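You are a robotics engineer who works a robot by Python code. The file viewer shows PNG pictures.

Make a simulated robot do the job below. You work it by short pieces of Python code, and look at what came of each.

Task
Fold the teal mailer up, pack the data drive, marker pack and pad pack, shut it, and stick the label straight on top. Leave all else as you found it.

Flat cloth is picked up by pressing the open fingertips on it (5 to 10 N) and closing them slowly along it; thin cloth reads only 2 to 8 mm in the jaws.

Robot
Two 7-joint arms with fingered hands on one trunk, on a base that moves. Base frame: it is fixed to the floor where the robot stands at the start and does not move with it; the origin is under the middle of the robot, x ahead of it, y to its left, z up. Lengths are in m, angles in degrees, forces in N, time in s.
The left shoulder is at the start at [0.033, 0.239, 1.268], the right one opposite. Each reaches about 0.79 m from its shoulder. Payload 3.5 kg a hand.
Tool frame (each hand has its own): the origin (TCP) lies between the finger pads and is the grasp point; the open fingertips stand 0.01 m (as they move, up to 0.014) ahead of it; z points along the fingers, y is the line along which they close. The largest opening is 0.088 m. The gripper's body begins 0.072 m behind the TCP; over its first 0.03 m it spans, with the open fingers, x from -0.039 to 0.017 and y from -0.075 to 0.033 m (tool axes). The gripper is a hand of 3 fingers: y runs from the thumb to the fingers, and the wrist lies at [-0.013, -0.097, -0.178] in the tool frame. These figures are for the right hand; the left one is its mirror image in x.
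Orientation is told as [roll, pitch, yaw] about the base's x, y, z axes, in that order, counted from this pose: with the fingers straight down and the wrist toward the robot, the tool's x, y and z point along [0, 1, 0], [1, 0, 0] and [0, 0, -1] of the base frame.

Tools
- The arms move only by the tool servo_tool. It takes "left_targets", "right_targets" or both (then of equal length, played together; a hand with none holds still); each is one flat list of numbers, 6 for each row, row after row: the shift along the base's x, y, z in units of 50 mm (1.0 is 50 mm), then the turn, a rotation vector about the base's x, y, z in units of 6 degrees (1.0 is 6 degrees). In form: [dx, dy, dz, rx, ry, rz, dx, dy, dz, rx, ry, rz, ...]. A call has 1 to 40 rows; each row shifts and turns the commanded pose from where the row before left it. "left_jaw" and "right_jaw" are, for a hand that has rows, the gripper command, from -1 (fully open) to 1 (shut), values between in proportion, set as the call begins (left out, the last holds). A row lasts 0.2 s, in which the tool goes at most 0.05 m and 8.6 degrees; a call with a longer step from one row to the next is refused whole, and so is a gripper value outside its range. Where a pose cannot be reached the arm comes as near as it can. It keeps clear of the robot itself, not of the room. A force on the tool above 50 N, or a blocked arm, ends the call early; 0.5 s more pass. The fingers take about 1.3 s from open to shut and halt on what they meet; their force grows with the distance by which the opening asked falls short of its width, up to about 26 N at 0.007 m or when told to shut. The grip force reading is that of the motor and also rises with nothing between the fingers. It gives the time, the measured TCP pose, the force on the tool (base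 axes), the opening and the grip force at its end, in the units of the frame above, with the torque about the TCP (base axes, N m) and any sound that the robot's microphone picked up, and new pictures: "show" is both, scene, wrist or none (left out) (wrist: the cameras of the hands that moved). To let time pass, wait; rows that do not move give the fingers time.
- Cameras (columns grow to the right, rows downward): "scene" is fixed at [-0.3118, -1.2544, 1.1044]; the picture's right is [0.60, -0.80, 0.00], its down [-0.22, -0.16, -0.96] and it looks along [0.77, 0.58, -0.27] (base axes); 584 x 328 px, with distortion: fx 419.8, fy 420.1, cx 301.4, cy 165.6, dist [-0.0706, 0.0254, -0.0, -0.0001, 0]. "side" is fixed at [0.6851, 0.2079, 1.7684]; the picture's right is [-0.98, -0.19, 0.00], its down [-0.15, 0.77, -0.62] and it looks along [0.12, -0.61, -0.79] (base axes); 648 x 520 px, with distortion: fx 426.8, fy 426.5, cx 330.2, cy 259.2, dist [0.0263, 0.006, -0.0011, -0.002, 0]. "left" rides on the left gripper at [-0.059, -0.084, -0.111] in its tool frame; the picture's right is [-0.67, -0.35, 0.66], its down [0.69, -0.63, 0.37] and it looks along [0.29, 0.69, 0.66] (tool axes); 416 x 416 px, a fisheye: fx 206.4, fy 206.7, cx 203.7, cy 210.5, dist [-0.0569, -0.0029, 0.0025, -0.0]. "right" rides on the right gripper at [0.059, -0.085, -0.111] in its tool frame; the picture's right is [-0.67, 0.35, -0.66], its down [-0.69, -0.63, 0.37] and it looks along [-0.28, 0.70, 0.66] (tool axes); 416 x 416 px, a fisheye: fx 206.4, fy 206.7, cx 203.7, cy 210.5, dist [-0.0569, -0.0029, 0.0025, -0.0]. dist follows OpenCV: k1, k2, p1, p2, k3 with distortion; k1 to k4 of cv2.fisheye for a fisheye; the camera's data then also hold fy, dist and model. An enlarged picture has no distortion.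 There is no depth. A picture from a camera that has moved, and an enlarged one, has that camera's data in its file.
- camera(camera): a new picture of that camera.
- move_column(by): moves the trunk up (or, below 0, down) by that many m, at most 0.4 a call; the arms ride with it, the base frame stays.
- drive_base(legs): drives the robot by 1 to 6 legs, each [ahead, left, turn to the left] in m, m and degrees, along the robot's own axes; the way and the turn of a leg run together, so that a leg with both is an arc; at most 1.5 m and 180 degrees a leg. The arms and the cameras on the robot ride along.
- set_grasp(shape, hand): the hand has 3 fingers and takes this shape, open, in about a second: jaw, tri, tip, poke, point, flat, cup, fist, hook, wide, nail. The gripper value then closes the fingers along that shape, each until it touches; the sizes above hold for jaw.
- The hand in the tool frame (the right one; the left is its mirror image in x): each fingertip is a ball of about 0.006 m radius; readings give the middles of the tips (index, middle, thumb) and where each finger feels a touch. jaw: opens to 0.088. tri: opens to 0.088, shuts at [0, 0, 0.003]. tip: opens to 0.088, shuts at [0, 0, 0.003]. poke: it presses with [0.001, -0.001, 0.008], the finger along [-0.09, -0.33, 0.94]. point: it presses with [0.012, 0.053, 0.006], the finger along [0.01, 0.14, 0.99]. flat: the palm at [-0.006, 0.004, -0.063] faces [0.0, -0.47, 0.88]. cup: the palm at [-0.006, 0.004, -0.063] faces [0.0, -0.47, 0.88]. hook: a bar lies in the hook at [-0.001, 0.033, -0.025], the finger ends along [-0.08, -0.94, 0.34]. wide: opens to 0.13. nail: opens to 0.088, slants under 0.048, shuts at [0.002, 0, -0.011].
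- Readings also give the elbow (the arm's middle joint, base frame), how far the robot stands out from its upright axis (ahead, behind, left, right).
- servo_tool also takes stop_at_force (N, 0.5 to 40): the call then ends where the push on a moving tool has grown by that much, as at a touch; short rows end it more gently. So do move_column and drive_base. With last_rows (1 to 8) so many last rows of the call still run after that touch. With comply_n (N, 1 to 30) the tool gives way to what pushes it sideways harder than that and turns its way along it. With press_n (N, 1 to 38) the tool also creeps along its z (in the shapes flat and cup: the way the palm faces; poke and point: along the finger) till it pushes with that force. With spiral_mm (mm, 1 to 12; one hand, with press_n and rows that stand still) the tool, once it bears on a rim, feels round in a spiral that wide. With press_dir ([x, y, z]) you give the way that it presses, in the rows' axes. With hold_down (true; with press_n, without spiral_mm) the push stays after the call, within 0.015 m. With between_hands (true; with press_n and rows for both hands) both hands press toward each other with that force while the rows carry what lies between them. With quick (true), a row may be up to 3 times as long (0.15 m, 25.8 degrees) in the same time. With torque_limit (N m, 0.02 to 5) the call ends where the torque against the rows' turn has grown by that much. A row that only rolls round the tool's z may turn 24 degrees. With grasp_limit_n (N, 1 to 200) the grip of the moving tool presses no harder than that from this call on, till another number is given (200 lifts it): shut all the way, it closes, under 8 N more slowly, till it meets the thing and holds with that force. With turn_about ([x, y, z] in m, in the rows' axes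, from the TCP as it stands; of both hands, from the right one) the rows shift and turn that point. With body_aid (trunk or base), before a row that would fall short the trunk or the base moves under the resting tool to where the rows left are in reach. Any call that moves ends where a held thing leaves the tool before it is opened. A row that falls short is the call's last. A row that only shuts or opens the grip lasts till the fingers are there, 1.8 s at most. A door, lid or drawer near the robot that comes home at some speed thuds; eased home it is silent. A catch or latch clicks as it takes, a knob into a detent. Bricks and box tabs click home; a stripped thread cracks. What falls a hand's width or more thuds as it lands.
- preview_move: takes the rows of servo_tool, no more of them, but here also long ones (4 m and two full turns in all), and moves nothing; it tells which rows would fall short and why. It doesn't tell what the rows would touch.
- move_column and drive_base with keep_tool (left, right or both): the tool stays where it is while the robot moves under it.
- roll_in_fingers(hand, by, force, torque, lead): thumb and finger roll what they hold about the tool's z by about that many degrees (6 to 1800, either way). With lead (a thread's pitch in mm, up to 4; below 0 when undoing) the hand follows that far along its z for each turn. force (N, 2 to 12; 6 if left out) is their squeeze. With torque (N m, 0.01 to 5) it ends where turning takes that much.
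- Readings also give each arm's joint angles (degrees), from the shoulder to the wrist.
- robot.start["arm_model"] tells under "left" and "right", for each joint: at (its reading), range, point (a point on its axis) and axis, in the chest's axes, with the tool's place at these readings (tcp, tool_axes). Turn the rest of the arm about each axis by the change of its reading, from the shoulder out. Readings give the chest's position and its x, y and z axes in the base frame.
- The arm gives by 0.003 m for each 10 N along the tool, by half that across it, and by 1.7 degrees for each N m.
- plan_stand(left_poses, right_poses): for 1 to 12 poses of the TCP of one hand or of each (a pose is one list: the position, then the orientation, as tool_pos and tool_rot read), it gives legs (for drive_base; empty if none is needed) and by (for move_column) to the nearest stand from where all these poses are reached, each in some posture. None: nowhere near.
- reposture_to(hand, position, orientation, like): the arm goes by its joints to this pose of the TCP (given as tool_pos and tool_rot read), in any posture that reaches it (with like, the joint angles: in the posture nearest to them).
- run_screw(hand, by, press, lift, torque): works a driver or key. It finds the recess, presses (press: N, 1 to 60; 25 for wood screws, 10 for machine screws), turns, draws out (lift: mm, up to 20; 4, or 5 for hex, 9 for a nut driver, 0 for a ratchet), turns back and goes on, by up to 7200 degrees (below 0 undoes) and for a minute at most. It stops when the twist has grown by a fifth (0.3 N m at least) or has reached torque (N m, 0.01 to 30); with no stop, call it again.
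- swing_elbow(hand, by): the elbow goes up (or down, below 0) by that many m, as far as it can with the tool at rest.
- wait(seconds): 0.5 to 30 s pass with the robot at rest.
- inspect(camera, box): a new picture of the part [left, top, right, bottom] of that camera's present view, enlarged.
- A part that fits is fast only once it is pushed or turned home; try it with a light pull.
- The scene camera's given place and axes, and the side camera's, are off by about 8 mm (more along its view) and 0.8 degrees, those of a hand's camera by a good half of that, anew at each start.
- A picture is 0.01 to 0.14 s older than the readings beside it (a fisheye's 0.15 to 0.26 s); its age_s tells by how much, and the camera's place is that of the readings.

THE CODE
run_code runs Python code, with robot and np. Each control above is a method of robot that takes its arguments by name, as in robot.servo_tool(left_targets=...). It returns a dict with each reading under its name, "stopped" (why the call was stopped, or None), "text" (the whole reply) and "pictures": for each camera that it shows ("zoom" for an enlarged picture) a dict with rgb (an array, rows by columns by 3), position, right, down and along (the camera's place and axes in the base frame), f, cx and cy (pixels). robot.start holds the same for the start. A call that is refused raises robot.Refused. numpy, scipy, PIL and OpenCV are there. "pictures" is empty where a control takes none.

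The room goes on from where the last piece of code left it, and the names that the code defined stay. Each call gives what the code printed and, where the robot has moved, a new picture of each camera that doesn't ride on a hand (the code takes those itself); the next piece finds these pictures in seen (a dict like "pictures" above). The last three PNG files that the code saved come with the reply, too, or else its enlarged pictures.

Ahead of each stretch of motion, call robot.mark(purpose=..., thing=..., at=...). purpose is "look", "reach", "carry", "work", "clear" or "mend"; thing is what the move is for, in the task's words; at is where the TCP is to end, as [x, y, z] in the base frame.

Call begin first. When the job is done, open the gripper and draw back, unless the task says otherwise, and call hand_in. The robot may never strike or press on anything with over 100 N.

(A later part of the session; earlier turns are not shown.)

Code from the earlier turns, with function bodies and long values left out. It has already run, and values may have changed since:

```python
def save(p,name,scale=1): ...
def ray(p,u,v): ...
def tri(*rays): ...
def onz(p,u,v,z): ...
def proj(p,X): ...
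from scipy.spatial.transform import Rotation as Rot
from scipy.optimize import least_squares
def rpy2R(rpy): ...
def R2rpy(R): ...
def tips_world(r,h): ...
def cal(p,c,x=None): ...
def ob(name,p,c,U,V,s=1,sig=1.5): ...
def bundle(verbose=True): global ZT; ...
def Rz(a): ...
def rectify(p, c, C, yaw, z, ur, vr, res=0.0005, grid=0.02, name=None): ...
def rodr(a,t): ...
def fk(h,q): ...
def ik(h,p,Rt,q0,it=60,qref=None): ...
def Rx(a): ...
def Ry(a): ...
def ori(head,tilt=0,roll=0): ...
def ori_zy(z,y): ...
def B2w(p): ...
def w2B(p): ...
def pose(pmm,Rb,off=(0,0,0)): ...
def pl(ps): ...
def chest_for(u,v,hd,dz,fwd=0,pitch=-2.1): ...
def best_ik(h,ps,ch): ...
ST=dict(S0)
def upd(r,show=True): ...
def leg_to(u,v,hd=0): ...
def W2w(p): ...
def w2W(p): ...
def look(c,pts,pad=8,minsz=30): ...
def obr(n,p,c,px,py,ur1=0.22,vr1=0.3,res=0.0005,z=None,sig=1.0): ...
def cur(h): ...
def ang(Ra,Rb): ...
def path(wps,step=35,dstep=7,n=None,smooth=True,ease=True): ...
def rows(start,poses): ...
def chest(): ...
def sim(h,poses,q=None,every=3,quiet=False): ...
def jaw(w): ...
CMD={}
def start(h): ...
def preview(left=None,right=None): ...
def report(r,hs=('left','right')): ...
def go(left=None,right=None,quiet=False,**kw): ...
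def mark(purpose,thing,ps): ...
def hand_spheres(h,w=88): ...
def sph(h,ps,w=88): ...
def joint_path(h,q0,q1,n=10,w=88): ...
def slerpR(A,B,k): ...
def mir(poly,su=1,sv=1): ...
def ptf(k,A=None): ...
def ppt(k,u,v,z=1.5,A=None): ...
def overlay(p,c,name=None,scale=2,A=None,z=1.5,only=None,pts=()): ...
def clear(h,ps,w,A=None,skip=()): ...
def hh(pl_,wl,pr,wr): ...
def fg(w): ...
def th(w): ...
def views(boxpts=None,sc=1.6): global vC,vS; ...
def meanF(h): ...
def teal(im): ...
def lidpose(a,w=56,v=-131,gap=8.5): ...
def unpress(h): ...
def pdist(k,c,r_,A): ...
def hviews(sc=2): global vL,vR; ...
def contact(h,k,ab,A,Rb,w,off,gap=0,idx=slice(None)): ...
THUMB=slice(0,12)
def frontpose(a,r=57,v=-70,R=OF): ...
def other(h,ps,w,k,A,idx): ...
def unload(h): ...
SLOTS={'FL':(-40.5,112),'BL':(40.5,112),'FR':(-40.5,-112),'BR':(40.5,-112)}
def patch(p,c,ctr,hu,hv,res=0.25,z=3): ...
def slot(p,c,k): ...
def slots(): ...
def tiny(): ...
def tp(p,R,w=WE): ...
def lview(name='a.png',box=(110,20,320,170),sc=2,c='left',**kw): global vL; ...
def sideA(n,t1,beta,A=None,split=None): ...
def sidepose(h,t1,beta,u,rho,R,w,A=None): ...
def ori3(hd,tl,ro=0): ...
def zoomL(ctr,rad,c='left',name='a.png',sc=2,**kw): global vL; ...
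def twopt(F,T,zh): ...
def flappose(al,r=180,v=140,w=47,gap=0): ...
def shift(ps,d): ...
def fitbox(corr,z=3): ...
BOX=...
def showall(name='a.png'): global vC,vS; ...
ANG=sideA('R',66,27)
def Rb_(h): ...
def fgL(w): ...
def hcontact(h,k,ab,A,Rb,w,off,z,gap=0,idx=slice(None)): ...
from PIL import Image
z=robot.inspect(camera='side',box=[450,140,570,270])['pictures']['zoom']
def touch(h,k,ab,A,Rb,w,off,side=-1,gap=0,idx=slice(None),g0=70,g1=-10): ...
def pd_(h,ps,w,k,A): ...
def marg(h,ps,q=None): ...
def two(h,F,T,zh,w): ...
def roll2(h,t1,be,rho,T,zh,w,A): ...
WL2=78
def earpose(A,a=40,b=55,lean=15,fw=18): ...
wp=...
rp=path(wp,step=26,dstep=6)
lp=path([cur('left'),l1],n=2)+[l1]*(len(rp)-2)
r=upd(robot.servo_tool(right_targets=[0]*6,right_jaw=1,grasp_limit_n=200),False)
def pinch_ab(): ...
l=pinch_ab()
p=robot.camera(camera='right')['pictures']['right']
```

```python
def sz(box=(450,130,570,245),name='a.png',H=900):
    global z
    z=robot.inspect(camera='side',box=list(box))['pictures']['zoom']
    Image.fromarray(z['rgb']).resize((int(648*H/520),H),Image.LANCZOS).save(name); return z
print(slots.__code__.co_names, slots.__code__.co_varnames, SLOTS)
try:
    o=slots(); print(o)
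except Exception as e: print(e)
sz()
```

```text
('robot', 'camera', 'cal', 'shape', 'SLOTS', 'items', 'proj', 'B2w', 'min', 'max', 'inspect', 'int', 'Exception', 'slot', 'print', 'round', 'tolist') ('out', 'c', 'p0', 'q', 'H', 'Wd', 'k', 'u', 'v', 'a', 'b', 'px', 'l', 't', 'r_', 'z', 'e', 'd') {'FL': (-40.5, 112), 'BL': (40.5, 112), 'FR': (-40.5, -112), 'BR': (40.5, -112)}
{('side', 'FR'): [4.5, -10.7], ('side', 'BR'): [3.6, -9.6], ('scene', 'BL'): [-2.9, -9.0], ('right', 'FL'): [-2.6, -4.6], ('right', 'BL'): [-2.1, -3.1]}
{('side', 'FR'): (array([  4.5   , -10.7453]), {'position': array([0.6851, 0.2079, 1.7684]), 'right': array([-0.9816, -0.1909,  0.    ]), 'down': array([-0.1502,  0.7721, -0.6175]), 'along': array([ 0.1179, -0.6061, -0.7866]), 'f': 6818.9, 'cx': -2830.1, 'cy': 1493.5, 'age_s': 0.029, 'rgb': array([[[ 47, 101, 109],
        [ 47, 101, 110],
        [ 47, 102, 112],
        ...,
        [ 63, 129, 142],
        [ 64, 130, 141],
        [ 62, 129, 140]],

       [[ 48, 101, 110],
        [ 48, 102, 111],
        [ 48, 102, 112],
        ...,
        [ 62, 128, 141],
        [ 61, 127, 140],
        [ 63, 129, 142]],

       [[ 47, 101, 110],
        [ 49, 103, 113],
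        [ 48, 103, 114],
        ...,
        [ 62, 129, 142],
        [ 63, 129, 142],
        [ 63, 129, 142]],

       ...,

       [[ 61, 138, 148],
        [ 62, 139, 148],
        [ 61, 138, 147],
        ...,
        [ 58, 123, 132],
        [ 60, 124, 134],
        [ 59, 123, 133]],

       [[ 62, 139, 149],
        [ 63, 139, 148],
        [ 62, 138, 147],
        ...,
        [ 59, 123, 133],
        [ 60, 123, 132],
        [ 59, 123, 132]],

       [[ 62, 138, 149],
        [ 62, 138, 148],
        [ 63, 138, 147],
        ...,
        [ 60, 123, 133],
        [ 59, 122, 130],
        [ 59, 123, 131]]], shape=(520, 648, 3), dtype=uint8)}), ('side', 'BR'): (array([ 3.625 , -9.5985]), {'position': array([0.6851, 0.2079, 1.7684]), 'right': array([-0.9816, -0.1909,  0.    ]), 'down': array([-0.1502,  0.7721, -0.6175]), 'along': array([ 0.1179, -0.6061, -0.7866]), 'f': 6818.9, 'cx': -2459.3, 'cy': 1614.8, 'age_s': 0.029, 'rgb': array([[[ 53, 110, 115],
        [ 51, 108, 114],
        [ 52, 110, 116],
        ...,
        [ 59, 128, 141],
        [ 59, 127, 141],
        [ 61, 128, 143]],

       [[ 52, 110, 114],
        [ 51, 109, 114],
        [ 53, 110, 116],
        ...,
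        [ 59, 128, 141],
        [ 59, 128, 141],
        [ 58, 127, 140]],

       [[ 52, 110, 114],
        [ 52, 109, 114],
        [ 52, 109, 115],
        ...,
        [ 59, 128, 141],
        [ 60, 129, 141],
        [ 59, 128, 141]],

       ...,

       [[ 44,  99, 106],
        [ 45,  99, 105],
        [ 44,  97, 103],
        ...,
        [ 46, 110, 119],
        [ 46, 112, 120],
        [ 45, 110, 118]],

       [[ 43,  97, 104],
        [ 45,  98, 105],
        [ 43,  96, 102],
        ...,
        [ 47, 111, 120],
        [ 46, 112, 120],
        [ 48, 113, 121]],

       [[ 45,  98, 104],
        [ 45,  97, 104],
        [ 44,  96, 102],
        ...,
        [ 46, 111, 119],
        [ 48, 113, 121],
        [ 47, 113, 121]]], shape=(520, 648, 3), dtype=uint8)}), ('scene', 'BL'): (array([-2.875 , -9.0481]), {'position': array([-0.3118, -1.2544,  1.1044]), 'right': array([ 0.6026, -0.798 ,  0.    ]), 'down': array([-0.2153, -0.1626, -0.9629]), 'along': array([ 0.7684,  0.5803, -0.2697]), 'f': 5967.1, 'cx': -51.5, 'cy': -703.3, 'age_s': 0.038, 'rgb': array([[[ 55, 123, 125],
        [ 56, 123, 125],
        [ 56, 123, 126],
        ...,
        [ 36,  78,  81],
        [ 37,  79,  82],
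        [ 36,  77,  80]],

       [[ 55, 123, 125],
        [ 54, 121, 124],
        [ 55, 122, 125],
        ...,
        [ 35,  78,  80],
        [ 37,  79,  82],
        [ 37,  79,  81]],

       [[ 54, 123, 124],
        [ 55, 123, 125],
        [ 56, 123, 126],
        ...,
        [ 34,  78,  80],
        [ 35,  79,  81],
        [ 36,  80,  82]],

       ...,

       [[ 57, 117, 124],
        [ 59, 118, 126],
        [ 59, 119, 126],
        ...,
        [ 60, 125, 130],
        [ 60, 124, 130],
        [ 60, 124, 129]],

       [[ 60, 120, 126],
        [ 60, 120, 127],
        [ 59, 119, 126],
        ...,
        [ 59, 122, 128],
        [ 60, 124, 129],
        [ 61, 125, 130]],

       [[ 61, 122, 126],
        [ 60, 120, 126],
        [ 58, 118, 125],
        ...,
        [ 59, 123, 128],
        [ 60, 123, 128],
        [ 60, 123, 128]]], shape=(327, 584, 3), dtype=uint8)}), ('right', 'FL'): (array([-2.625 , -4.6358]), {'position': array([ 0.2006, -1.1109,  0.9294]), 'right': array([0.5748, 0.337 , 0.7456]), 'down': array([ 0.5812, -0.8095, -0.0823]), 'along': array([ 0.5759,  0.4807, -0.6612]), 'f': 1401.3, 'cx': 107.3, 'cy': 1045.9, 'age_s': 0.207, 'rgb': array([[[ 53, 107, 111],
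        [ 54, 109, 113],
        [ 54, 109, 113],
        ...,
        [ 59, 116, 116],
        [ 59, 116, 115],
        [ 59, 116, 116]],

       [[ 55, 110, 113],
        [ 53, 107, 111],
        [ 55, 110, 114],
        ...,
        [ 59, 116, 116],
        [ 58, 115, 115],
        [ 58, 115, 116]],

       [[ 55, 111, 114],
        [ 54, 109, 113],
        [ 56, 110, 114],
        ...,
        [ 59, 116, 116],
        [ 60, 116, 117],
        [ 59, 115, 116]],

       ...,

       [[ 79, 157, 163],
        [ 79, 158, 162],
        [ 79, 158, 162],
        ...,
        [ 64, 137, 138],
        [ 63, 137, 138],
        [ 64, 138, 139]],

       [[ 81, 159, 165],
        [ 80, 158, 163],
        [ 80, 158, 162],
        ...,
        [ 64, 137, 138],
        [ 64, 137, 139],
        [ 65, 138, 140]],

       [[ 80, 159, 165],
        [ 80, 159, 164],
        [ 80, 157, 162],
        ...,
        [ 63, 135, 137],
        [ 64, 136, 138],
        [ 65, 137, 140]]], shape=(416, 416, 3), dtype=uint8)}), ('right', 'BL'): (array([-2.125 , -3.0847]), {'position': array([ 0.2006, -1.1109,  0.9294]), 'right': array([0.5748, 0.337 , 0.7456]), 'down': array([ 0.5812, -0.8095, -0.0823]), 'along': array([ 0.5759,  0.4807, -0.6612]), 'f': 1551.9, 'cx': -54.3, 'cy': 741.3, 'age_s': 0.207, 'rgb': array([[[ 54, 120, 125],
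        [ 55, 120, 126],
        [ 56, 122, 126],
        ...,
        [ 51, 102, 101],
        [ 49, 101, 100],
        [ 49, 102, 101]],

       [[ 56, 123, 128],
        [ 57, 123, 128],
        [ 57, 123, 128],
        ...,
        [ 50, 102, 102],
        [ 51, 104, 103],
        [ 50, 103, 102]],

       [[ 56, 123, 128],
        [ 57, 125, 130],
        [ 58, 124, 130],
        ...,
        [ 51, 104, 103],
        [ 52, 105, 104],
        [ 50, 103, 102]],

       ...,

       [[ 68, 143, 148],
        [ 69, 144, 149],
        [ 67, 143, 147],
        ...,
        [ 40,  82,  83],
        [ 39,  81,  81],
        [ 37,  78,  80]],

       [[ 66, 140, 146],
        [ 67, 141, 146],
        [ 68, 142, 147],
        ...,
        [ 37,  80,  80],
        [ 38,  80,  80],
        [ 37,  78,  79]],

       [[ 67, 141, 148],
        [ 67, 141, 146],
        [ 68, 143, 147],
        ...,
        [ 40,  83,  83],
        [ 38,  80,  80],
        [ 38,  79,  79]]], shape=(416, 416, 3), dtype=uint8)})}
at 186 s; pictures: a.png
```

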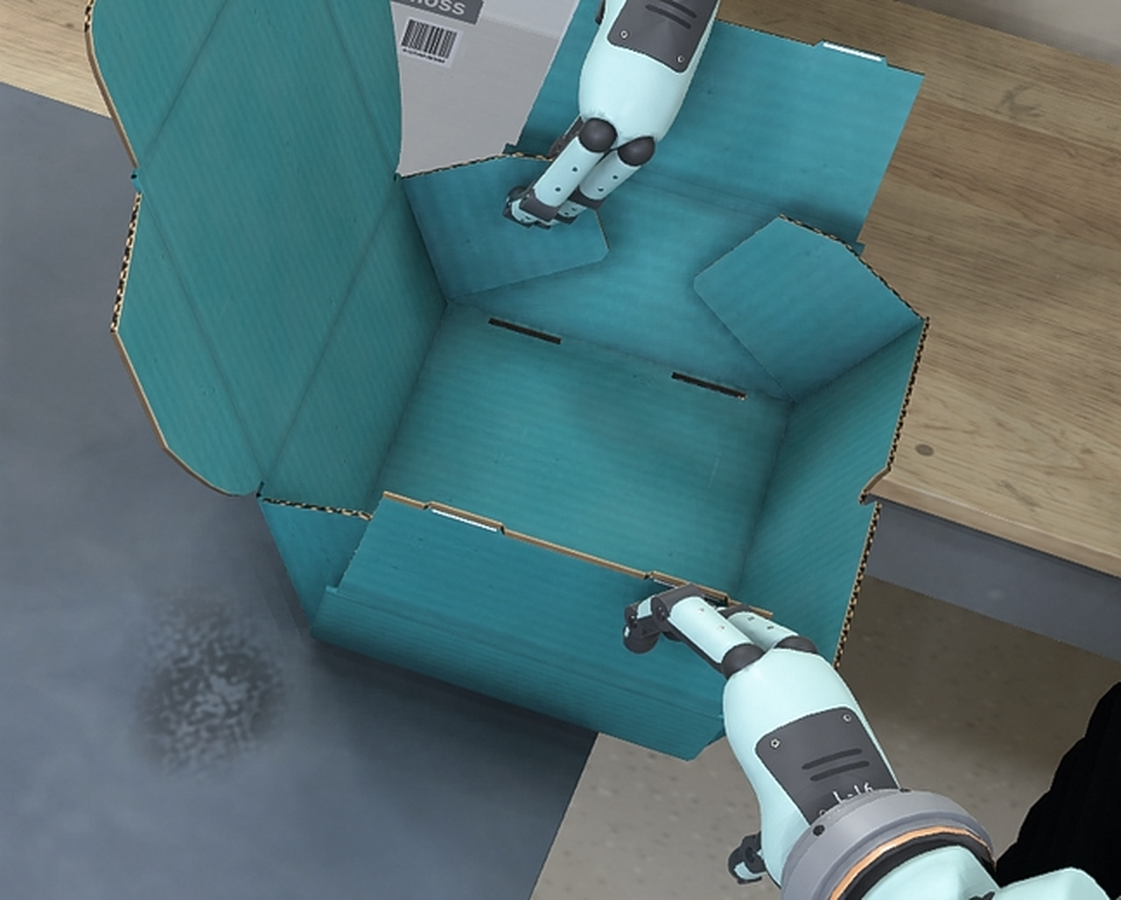

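```python
def fitall(corr,angs=(),roll=False,box=True,apply=True):
    # corr: (picture, camera, pixel, panel, (a,b,z))
    B0=dict(BOX); C=[(cal(p,c),np.array(px,float),k,pt) for p,c,px,k,pt in corr]
    def model(x):
        A=dict(ANG)
        for i,k in enumerate(angs):
            if k in('betaL','betaR'): A.update(sideA(k[-1],A['out'+k[-1]],x[4+i],A))
            else: A[k]=x[4+i]
        return A
    def res(x):
        A=model(x); o=[]
        for pc,px,k,pt in C:
            q=np.array(ppt(k,pt[0],pt[1],pt[2],A),float)
            q=Rx(-x[3])@(q-[0,117.5,0])+[0,117.5,0]
            q=Rz(x[2])@q+[x[0],x[1],0]; w=B2w(q)
            dist=np.linalg.norm(w-np.array(pc['position']))
            o+=list((np.array(proj(pc,w),float).ravel()[:2]-px)/pc['f']*dist*1000)
        o+=[x[3]*(0.05 if roll else 50)]+([0.001*v for v in x[:3]] if box else [50*v for v in x[:3]])
        return np.array(o)
    x0=[0,0,0,0]+[ (ANG['sp'+k[-1]]+ANG['in'+k[-1]]) if k in('betaL','betaR') else ANG[k] for k in angs]
    s_=least_squares(res,np.array(x0,float),diff_step=None,x_scale=1.0,loss='soft_l1')
    x=s_.x; print('du,dv,dyaw,roll',np.round(x[:4],1),dict(zip(angs,np.round(x[4:],1).tolist())),'res',np.round(np.hypot(*res(x)[:-4].reshape(-1,2).T),1))
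    if apply:
        ANG.update(model(x)); o=B2w(np.array([x[0],x[1],0.])); BOX['o']=o; BOX['yaw']=BOX['yaw']+x[2]
    return x
def Z(px,k,pt,s_=900/520,zz=None): return (zz or z,'side',(px[0]/s_,px[1]/s_),k,pt)
print(sideA('L',56,24,ANG))
cc=[Z((524,331),'base',(40.5,-112,3)),Z((708,386),'base',(-40.5,-112,3)),Z((310,637),'base',(78,118.5,0.5)),Z((690,760),'base',(-78,118.5,0.5)),
    Z((397,176),'back',(147.5,-116,1.5)),Z((259,496),'back',(147.5,116,1.5)),Z((927,318),'front',(-147.5,-116,1.5)),Z((608,252),'bearR',(82,-187.5,3)),Z((694,284),'fearR',(-82,-187.5,3)),Z((780,215),'fearR',(-130,-187.5,3)),
    Z((924,73),'inR',(-71,-266,3)),Z((383,493),'inL',(71,266,1.5)),Z((326,587),'outL',(78,190,0))]
x=fitall(cc,('back','front','bearR','fearR','outR','outL','betaL'),roll=True,apply=False)
x=fitall(cc,('back','front','bearR','fearR','outR','outL','betaL'),roll=False,apply=False)
```

```text
{'base': 0.0, 'front': 66, 'back': 53.7, 'lid': 1, 'flap': 0.0, 'fearL': 78, 'bearL': 78, 'dustL': 0.0, 'outL': 56, 'spL': 24, 'inL': 0, 'fearR': 78, 'bearR': 80, 'dustR': 0.0, 'outR': 50, 'spR': 27, 'inR': 0}
du,dv,dyaw,roll [  0.3 -10.8   1.5   0.1] {'back': 55.4, 'front': 62.8, 'bearR': 82.0, 'fearR': 73.8, 'outR': 45.2, 'outL': 58.4, 'betaL': 13.3} res [0.9 0.4 1.  0.4 0.4 1.1 0.3 0.8 2.8 0.4 2.8 0.4 0.6]
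du,dv,dyaw,roll [  0.2 -11.2   1.5   0. ] {'back': 55.4, 'front': 62.9, 'bearR': 81.9, 'fearR': 73.5, 'outR': 45.4, 'outL': 58.0, 'betaL': 13.6} res [0.9 0.2 1.3 0.5 0.2 0.7 0.5 0.8 2.7 0.5 3.1 0.4 0.6]
at 186 s; pictures: none, as the robot has not moved
```

```python
x=fitall(cc[:-1]+[Z((326,587),'spL',(78,196.3,0))],('back','front','bearR','fearR','outR','outL','betaL'),roll=False,apply=True)
l=pinch_ab(); print(l, w2B(cur('right')[0]))
Rr,t=ptf('bearR',ANG); Rrel=Rr.T@Rb_('right'); print(np.round(Rrel,2))
ps0,Rb0=earpose(ANG,a=l[0]-76.5,b=-l[1]-115,lean=15,fw=14)
print(np.round(w2B(ps0[0]),1), np.round(Rot.from_matrix(Rb0.T@Rb_('right')).as_rotvec(degrees=True),1))
```

```text
du,dv,dyaw,roll [  0.2 -11.2   1.5   0. ] {'back': 55.4, 'front': 62.9, 'bearR': 81.9, 'fearR': 73.5, 'outR': 45.4, 'outL': 55.1, 'betaL': 19.8} res [0.9 0.2 1.3 0.5 0.2 0.7 0.5 0.8 2.7 0.5 3.1 0.4 0.5]
[ 113.4466 -169.17      8.3855] [  51.7929 -115.453    65.8   ]
[[-0.76 -0.15 -0.64]
 [-0.65  0.19  0.73]
 [ 0.01  0.97 -0.24]]
[  52.6 -122.2   65.2] [-1.2 -0.1  0.7]
at 186 s; pictures: none, as the robot has not moved
```

```python
BOX['o']=B2w(np.array([0,2.5,0.])); ANG['bearR']=86
l=pinch_ab(); print(l)
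a_,b_=l[0]-76.5,-l[1]-115
ps0,Rb0=earpose(ANG,a=a_,b=b_,lean=15,fw=14)
dR=Rb0.T@Rb_('right'); dp=w2B(cur('right')[0])-w2B(ps0[0]); print(dp,np.round(Rot.from_matrix(dR).as_rotvec(degrees=True),1))
AR=[]
for bk_,e_ in [(62,87),(70,88.5),(79,90),(88,91.5)]:
    A=dict(ANG); A.update(back=bk_,bearR=e_)
    ps,Rb=earpose(A,a=a_,b=b_,lean=15,fw=14)
    ps=pose(tuple(w2B(ps[0])+dp),Rb@dR); AR.append(ps)
    print(np.round(w2B(ps[0]),1),clear('right',ps,3,A,skip=('bearR',)),clear('left',cur('left'),WL2,A,skip=('inL',)))
rp=path([cur('right')]+AR,step=7,dstep=3); print(len(rp))
mark('work','teal mailer (back wall upright by its ear)',rp[-1])
r=go(right=rp+[rp[-1]]*2); print(r['stopped'])
ANG.update(back=88,bearR=91.5,bearL=88)
p=robot.camera(camera='right')['pictures']['right']; pR=p
o=overlay(p,'right',name='b.png',scale=2)
showall()
```

```text
[ 113.4466 -169.7       1.9643]
[-0.0716  0.24    0.0463] [-4.3 -1.  -1.8]
[  44.8 -116.9   62.6] {'inR': (28, 48), 'outR': (30, 0), 'spR': (36, 2)} {'spL': (53, 12), 'outL': (59, 12), 'fearL': (61, 12)}
[  37.  -115.5   57.8] {'inR': (24, 48), 'outR': (28, 0), 'spR': (36, 3)} {'spL': (53, 12), 'outL': (59, 12), 'fearL': (61, 12)}
[  29.1 -114.    51.1] {'inR': (19, 48), 'outR': (24, 0), 'spR': (35, 4)} {'spL': (53, 12), 'outL': (59, 12), 'fearL': (61, 12)}
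[  22.4 -112.5   43.2] {'inR': (13, 48), 'outR': (19, 0), 'base': (29, 12)} {'spL': (53, 12), 'outL': (59, 12), 'fearL': (61, 12)}
8
t 188.6 stopped None
left B [-70.8 213.4  96.4] z [ 0.25 -0.57 -0.78] y [ 0.63 -0.52  0.58] F_B [-0.8  0.6 -0.3] w 0.0774 grip 0.0 q [-18.  39.  12. 131. 111. -53. -29.]
    tips [[-45.5, 185.7, 121.5], [-33.8, 194.0, 117.4], [-98.8, 236.3, 68.2]]
right B [  23.  -111.4   45.8] z [ 0.25 -0.19 -0.95] y [ 0.03  0.98 -0.19] F_B [-1.  -0.1  5.5] w 0.0001 grip 25.9 q [ 49.  41. -45. 111.  85. -87.  -9.]
    tips [[19.3, -108.4, 40.6], [32.4, -108.8, 45.9], [22.4, -116.4, 44.5]]
   | left_mean force: [0.06, 0.44, 0.17]
   | right_mean force: [-1.04, 0.39, 5.18]
   | right_touch: [[0.0056, 0.0, 0.0033], [-0.008, -0.0004, 0.0029], [0.001, -0.0027, 0.0025]]
   | right joints allow a turn about the tool's z of: [130.0, -240.0]
None
at 189 s; pictures: scene, side, b.png, a.png
```

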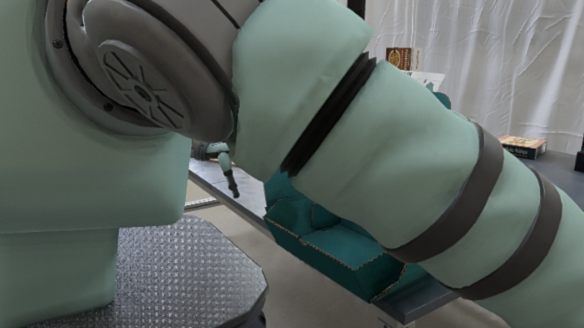

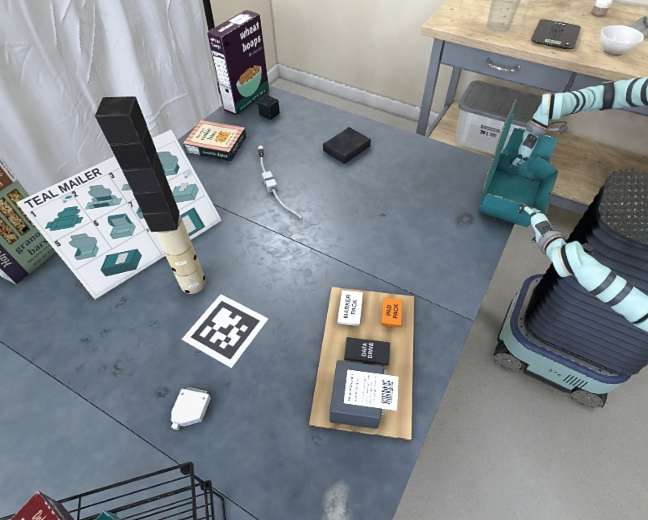

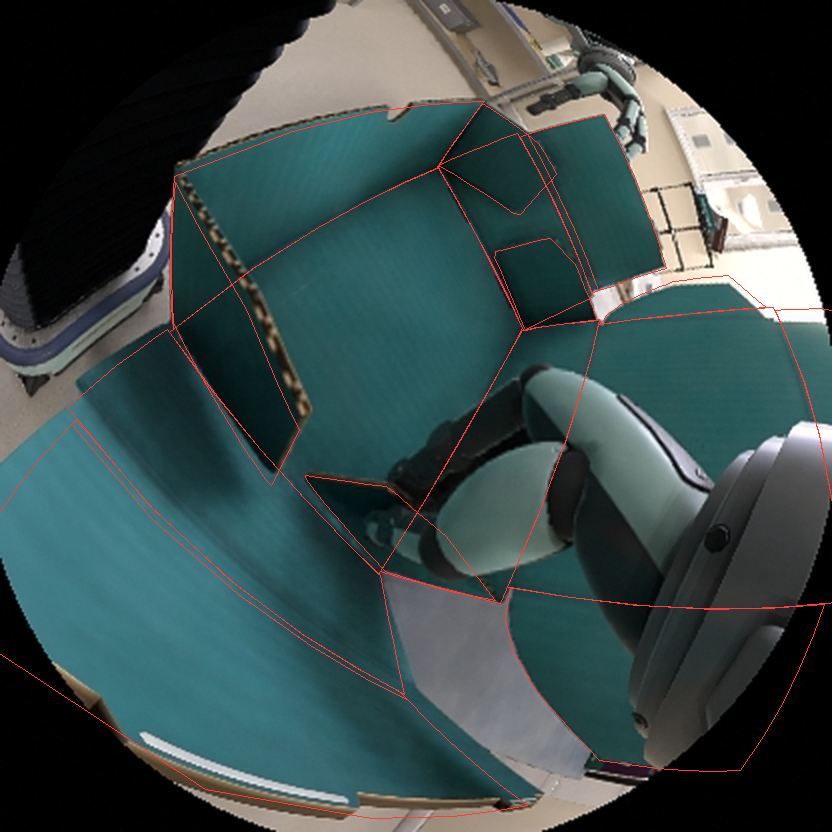

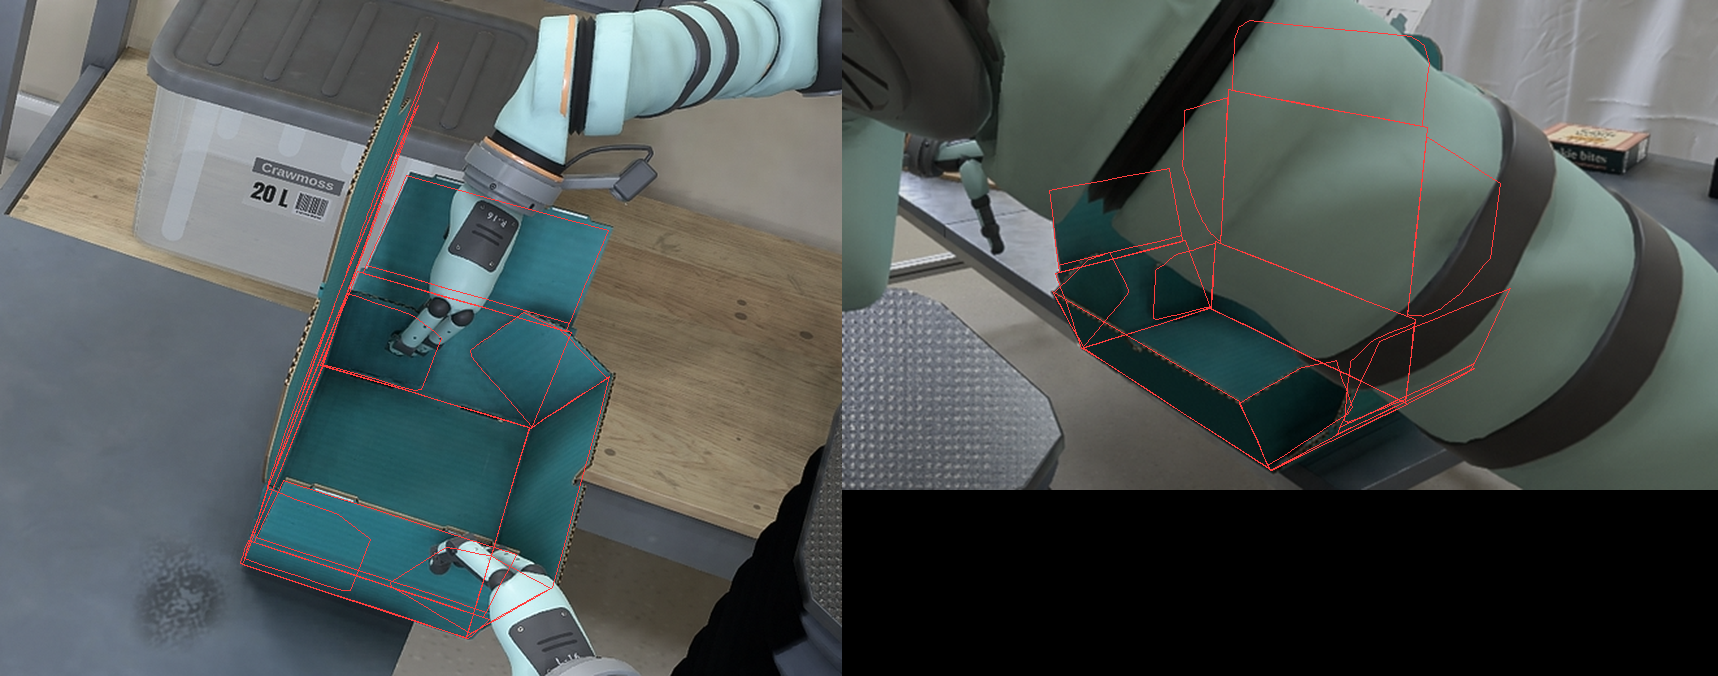

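```python
pL=robot.camera(camera='left')['pictures']['left']
o=overlay(pL,'left',name='b.png',scale=2)
sz(box=(460,130,570,240))
```

```text
at 189 s; pictures: b.png, a.png
```

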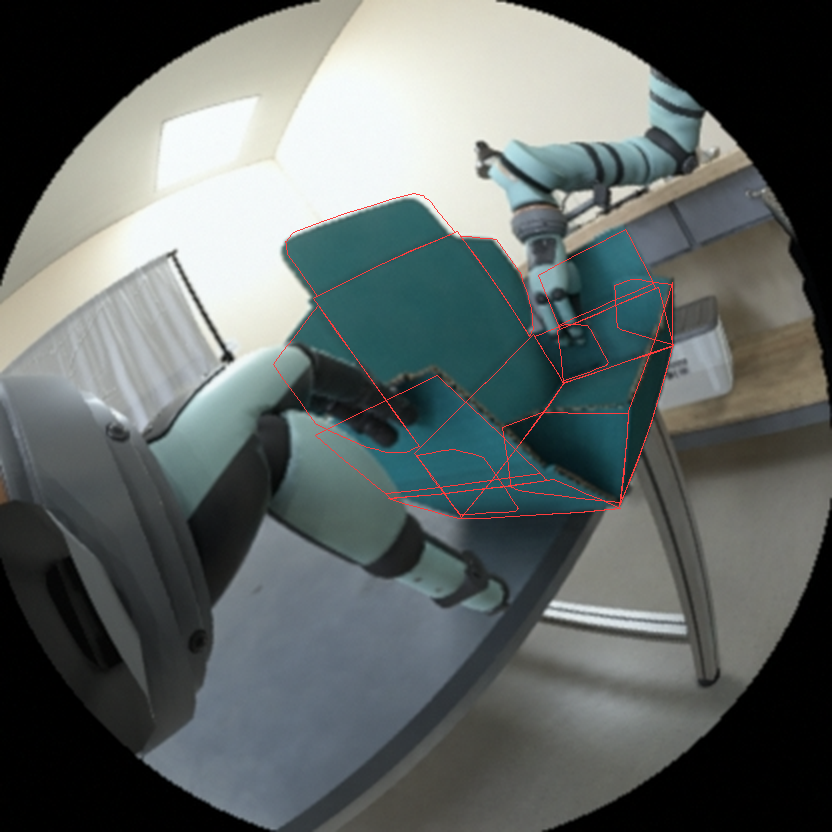

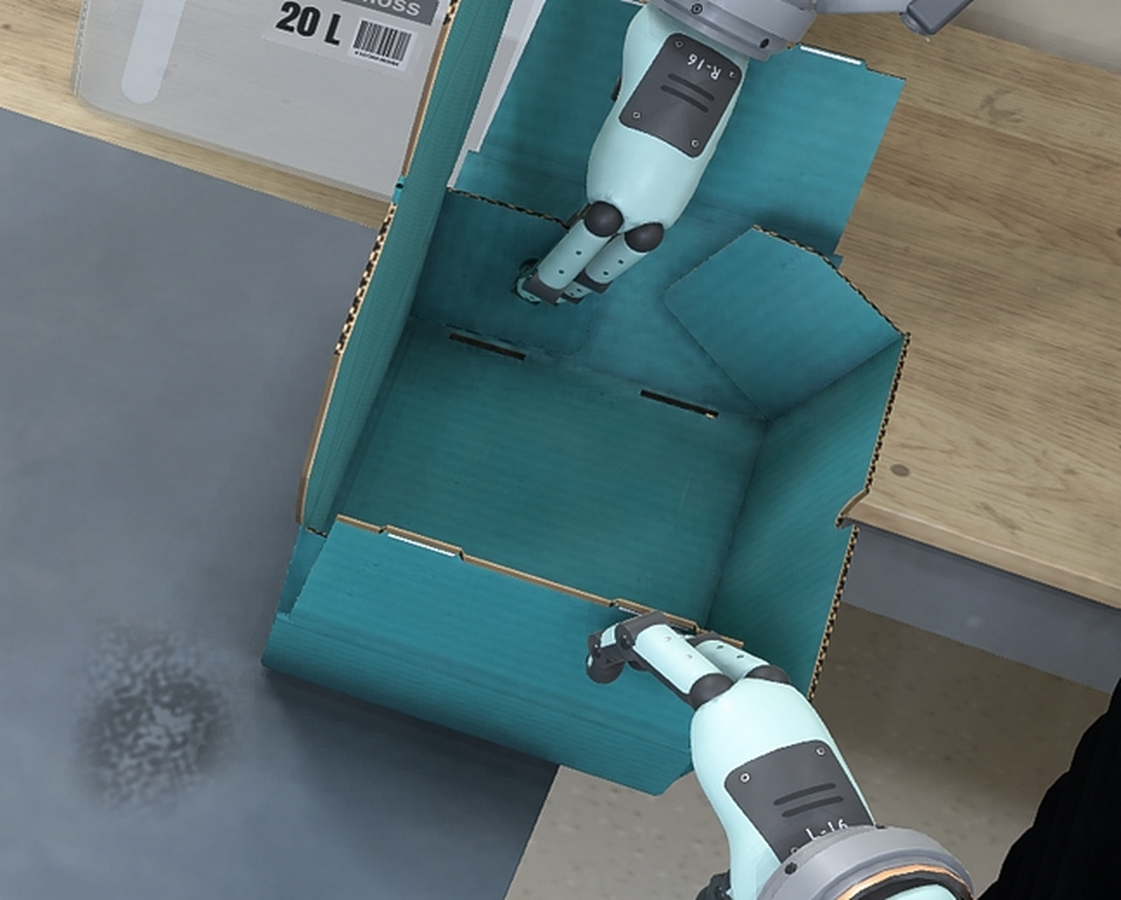

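```python
def H(p,c,px,k,pt): return (p,c,(px[0]/2,px[1]/2),k,pt)
cc=[Z((487,346),'base',(40.5,-112,3)),Z((679,404),'base',(-40.5,-112,3)),Z((261,661),'base',(78,118.5,0.5)),Z((656,796),'base',(-78,118.5,0.5)),
    Z((448,187),'back',(147.5,-116,1.5)),Z((304,527),'back',(147.5,116,1.5)),Z((908,335),'front',(-147.5,-116,1.5)),Z((755,226),'fearR',(-130,-187.5,1.5)),
    Z((337,517),'inL',(71,266,1.5)),Z((277,613),'spL',(78,196.3,0)),
    H(pL,'left',(631,408),'front',(-147.5,116,1.5)),H(pL,'left',(676,279),'front',(-147.5,-116,1.5)),H(pL,'left',(437,369),'inL',(-71,266,1.5)),H(pL,'left',(620,508),'base',(-78,118.5,0.5)),
    H(pR,'right',(178,165),'front',(-147.5,-116,1.5)),H(pR,'right',(484,100),'front',(-147.5,116,1.5)),H(pR,'right',(604,113),'inL',(-71,266,1.5)),H(pR,'right',(668,267),'inL',(71,266,1.5))]
x=fitall(cc,('back','front','fearR','outL','betaL'))
A0=dict(ANG); A0.update(back=90,bearR=91,bearL=88,fearL=88)
S=[(68,25,52,(-118,172,66),(0.4,-0.5,-0.77),64),(78,30,51,(-121,136,63),(0.45,-0.35,-0.8),64),(82,33,50,(-122,117,62),(0.5,-0.3,-0.8),64),(82,33,50,(-120,105,61),(0.5,-0.3,-0.8),64),
   (82,34,51,(-102,104,59),(0.5,-0.3,-0.8),77),(83,34,53,(-87,104,56),(0.5,-0.3,-0.8),87),(91,50,55,(-86.5,104,51),(0.4,-0.3,-0.85),88),(91,72,55,(-86.5,104,46),(0.3,-0.3,-0.9),88),(90,95,55,(-86.5,105,42),(0.2,-0.25,-0.95),88),(89,115,54,(-86.5,107,40),(0.15,-0.2,-0.95),88)]
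R2=[]
for t1,be,rho,T,zh,fr in S:
    A=dict(A0); A['front']=fr
    ps,F,A2,i=roll2('left',t1,be,rho,T,zh,WL2,A); R2.append(ps); c,_=sph('left',ps,WL2)
    print(t1,be,np.round(w2B(ps[0])),'tips',np.round(c[[12,23]]).tolist(),i,'thumb-front',pd_('left',ps,WL2,'front',A2)[THUMB].min().round(1),clear('left',ps,WL2,A2,skip=('inL','front')),hh(ps,WL2,cur('right'),3))
r2=path([cur('left')]+R2,step=14,dstep=5); print(len(r2))
preview(left=r2)
print(ST['left_fingertips'], th(WL2), fgL(WL2))
```

```text
du,dv,dyaw,roll [-1.6 -1.9 -0.3  0. ] {'back': 86.3, 'front': 63.1, 'fearR': 73.1, 'outL': 56.0, 'betaL': 18.0} res [1.3 0.9 1.3 0.1 0.5 0.6 0.8 0.6 0.4 0.6 0.8 3.1 1.5 1.2 3.9 0.7 0.4 2.2]
68 25 [-87. 164.  99.] tips [[-57.0, 149.0, 129.0], [-50.0, 160.0, 126.0]] 12 thumb-front 51.4 {'outL': (41, 0), 'spL': (45, 0), 'fearL': (51, 0)} 222
78 30 [-93. 132.  99.] tips [[-64.0, 121.0, 132.0], [-59.0, 134.0, 129.0]] 12 thumb-front 17.9 {'fearL': (18, 0), 'outL': (37, 0), 'spL': (42, 0)} 199
82 33 [-94. 116.  98.] tips [[-63.0, 109.0, 131.0], [-60.0, 122.0, 128.0]] 12 thumb-front 7.2 {'fearL': (9, 0), 'outL': (38, 0), 'spL': (43, 23)} 187
82 33 [-93. 110.  97.] tips [[-62.0, 109.0, 131.0], [-60.0, 122.0, 128.0]] 12 thumb-front 5.3 {'fearL': (10, 0), 'outL': (40, 0), 'spL': (42, 23)} 187
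82 34 [-76. 109.  97.] tips [[-48.0, 107.0, 132.0], [-45.0, 121.0, 129.0]] 12 thumb-front 4.1 {'fearL': (9, 0), 'outL': (25, 0), 'spL': (32, 0)} 181
83 34 [-65. 107.  96.] tips [[-39.0, 104.0, 133.0], [-36.0, 118.0, 130.0]] 12 thumb-front 0.1 {'fearL': (6, 0), 'outL': (15, 0), 'spL': (23, 1)} 177
91 50 [-63.  90.  88.] tips [[-40.0, 70.0, 121.0], [-32.0, 82.0, 121.0]] 12 thumb-front 0.6 {'fearL': (7, 0), 'outL': (8, 0), 'spL': (18, 2)} 142
91 72 [-59.  82.  76.] tips [[-33.0, 55.0, 101.0], [-24.0, 66.0, 100.0]] 12 thumb-front 0.6 {'fearL': (7, 1), 'outL': (8, 1), 'spL': (17, 4)} 122
90 95 [-54.  80.  63.] tips [[-23.0, 50.0, 78.0], [-15.0, 61.0, 77.0]] 23 thumb-front 0.6 {'fearL': (6, 2), 'outL': (7, 2), 'spL': (13, 5)} 115
89 115 [-50.  83.  54.] tips [[-16.0, 53.0, 62.0], [-8.0, 65.0, 61.0]] 23 thumb-front 0.6 {'fearL': (4, 3), 'outL': (6, 8), 'spL': (9, 8)} 116
31
every row is in reach
left fingertips at the last pose, as now bent (base frame): [[0.279, -0.881, 0.823], [0.292, -0.873, 0.822], [0.228, -0.81, 0.801]]
[[-0.0048, 0.0448, 0.0025], [0.0101, 0.0455, 0.004], [0.0004, -0.0458, 0.0019]] (0, -45.8, 2.5) (2, 45.3, 3)
at 189 s; pictures: scene, side
```

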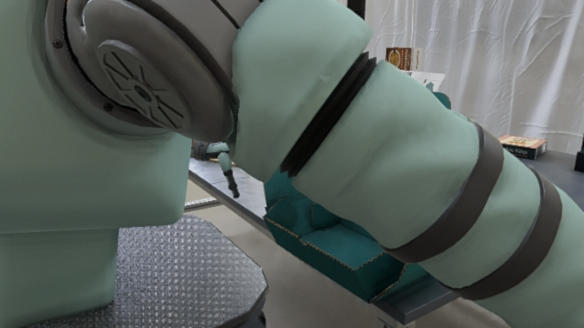

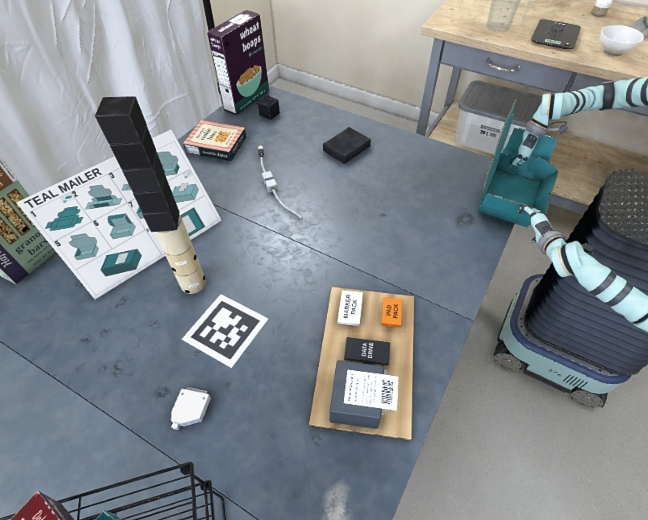

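```python
WL2=84
def mkR2(S,w,A0,show=True):
    out=[]
    for t1,be,rho,T,zh,fr in S:
        A=dict(A0); A['front']=fr
        ps,F,A2,i=roll2('left',t1,be,rho,T,zh,w,A); out.append(ps); c,_=sph('left',ps,w)
        if show: print(t1,be,np.round(w2B(ps[0])),'tips',np.round(c[[12,23]]).tolist(),i,'thumb-front',pd_('left',ps,w,'front',A2)[THUMB].min().round(1),clear('left',ps,w,A2,skip=('inL','front')))
    return out
S[0]=(70,25,52,(-116,172,62),(0.4,-0.5,-0.77),64)
R2=mkR2(S,WL2,A0)
r2=path([cur('left')]+R2[:1],step=14,dstep=5); print(len(r2))
mark('work','teal mailer (roll left side wall)',r2[-1])
r=go(left=r2,left_jaw=jaw(WL2)); print(r['stopped'])
if not r['stopped']:
    mark('work','teal mailer (hold it down by the rear right ear)',shift(cur('right'),(-3,0,-5)))
    r=upd(robot.servo_tool(right_targets=list(np.r_[B2w(np.array([-1.0,0,0]))-B2w(np.zeros(3)),0,0,0]/0.05)*3+[0]*12,press_n=13,press_dir=[0,0,-1],hold_down=True),False); report(ST)
ANG.update(sideA('L',70,25,ANG))
showall()
```

```text
70 25 [-84. 162.  98.] tips [[-53.0, 145.0, 130.0], [-45.0, 156.0, 127.0]] 12 thumb-front 51.0 {'outL': (42, 0), 'spL': (45, 0), 'fearL': (49, 12)}
78 30 [-88. 132.  99.] tips [[-55.0, 121.0, 132.0], [-50.0, 134.0, 129.0]] 12 thumb-front 17.9 {'fearL': (18, 0), 'outL': (37, 0), 'spL': (42, 0)}
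82 33 [-89. 116.  98.] tips [[-54.0, 109.0, 131.0], [-51.0, 122.0, 128.0]] 12 thumb-front 7.2 {'fearL': (9, 0), 'outL': (38, 0), 'spL': (43, 23)}
82 33 [-88. 110.  98.] tips [[-53.0, 109.0, 131.0], [-51.0, 122.0, 128.0]] 12 thumb-front 5.3 {'fearL': (10, 0), 'outL': (40, 0), 'spL': (42, 23)}
82 34 [-71. 109.  97.] tips [[-38.0, 107.0, 132.0], [-36.0, 121.0, 128.0]] 12 thumb-front 4.0 {'fearL': (9, 0), 'outL': (25, 0), 'spL': (32, 0)}
83 34 [-59. 107.  96.] tips [[-29.0, 104.0, 133.0], [-26.0, 118.0, 130.0]] 12 thumb-front -0.0 {'fearL': (6, 0), 'outL': (14, 0), 'spL': (22, 1)}
91 50 [-58.  90.  88.] tips [[-29.0, 70.0, 121.0], [-22.0, 82.0, 121.0]] 12 thumb-front 0.5 {'fearL': (7, 0), 'outL': (8, 0), 'spL': (17, 2)}
91 72 [-54.  82.  76.] tips [[-23.0, 55.0, 101.0], [-15.0, 66.0, 100.0]] 12 thumb-front 0.6 {'fearL': (6, 1), 'outL': (8, 1), 'spL': (15, 4)}
90 95 [-50.  80.  63.] tips [[-15.0, 50.0, 78.0], [-7.0, 61.0, 77.0]] 23 thumb-front 0.6 {'fearL': (5, 2), 'outL': (7, 3), 'spL': (12, 5)}
89 115 [-47.  83.  54.] tips [[-9.0, 53.0, 62.0], [-1.0, 65.0, 61.0]] 23 thumb-front 0.5 {'fearL': (3, 5), 'outL': (4, 8), 'spL': (8, 8)}
6
t 190.4 stopped None
left B [-83.6 159.9  98.7] z [ 0.51 -0.54 -0.67] y [ 0.67 -0.24  0.7 ] F_B [ 0.2  0.5 -0.1] w 0.0855 grip 0.1 q [-28.  15.   2. 140.  85. -40. -31.]
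    tips [[-52.3, 143.0, 133.3], [-44.0, 154.6, 128.5], [-115.7, 171.1, 63.3]]
right B [  25.2 -109.6   45.6] z [ 0.25 -0.19 -0.95] y [ 0.03  0.98 -0.19] F_B [-0.4  0.8  4.4] w 0.0001 grip 25.7 q [ 49.  41. -45. 110.  85. -87.  -9.]
    tips [[21.5, -106.6, 40.4], [34.2, -105.9, 45.6], [24.7, -114.6, 44.3]]
   | left_touch: [[-0.0091, 0.0551, 0.0055], -, -]
   | right_touch: [[0.0047, 0.0016, 0.0036], [-0.0079, -0.0006, 0.0025], [0.0002, -0.0021, 0.001]]
   | left joints allow a turn about the tool's z of: [180.0, -10.0]
None
t 191.7 stopped None
left B [-84.  159.9  98.9] z [ 0.51 -0.54 -0.67] y [ 0.67 -0.24  0.7 ] F_B [-0.2  0.8 -0.9] w 0.0839 grip 0.1 q [-28.  15.   2. 140.  85. -40. -31.]
    tips [[-52.4, 143.1, 131.9], [-44.4, 154.5, 128.7], [-116.1, 171.1, 63.5]]
right B [  21.  -109.8   40.2] z [ 0.25 -0.18 -0.95] y [ 0.02  0.98 -0.18] F_B [-0.2 -0.8  9.7] w 0.0001 grip 26.0 q [ 48.  40. -45. 111.  84. -86.  -9.]
    tips [[17.2, -106.8, 35.0], [29.7, -107.2, 39.5], [20.5, -114.8, 38.9]]
   | left_mean force: [0.21, 0.07, 0.3]
   | right_mean force: [-0.93, 0.31, 7.82]
   | right_touch: [[0.0049, -0.001, 0.0045], [-0.0086, 0.0004, 0.0033], [0.0012, -0.0026, 0.0013]]
   | right joints allow a turn about the tool's z of: [120.0, -240.0]
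at 192 s; pictures: scene, side, a.png
```

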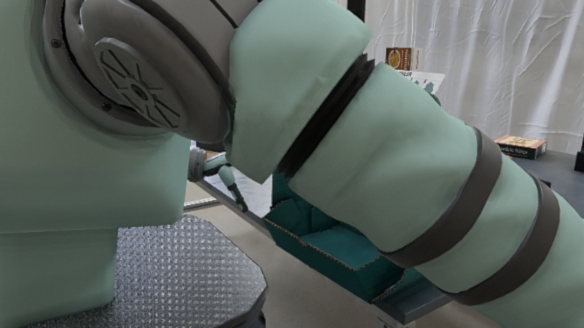

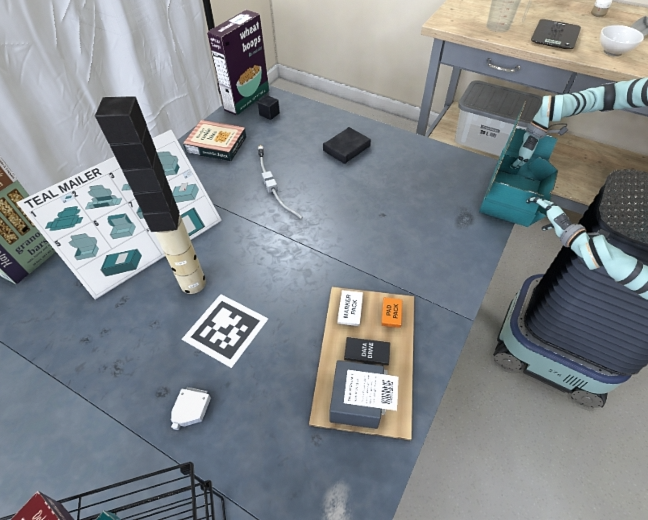

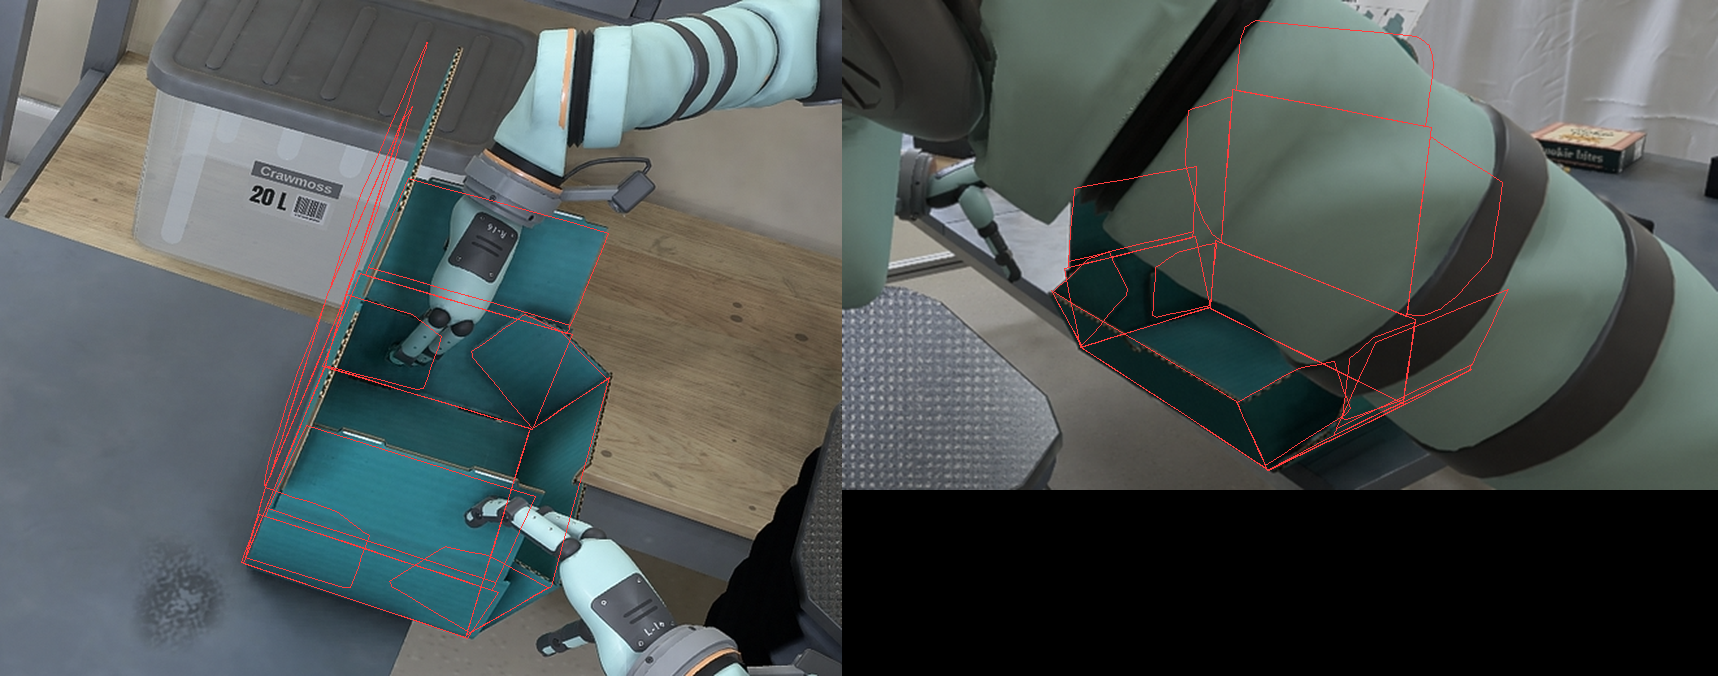

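```python
print([l for l in ST['text'].split('\n') if 'press' in l or 'sound' in l or 'heard' in l])
ANG.update(back=92)
pL=robot.camera(camera='left')['pictures']['left']
o=overlay(pL,'left',name='b.png',scale=2)
sz(box=(460,130,570,240)); overlay(z,'side',name='a.png',scale=900/520)
```

```text
['right_still pressing with: 13']
at 192 s; pictures: b.png, a.png
```

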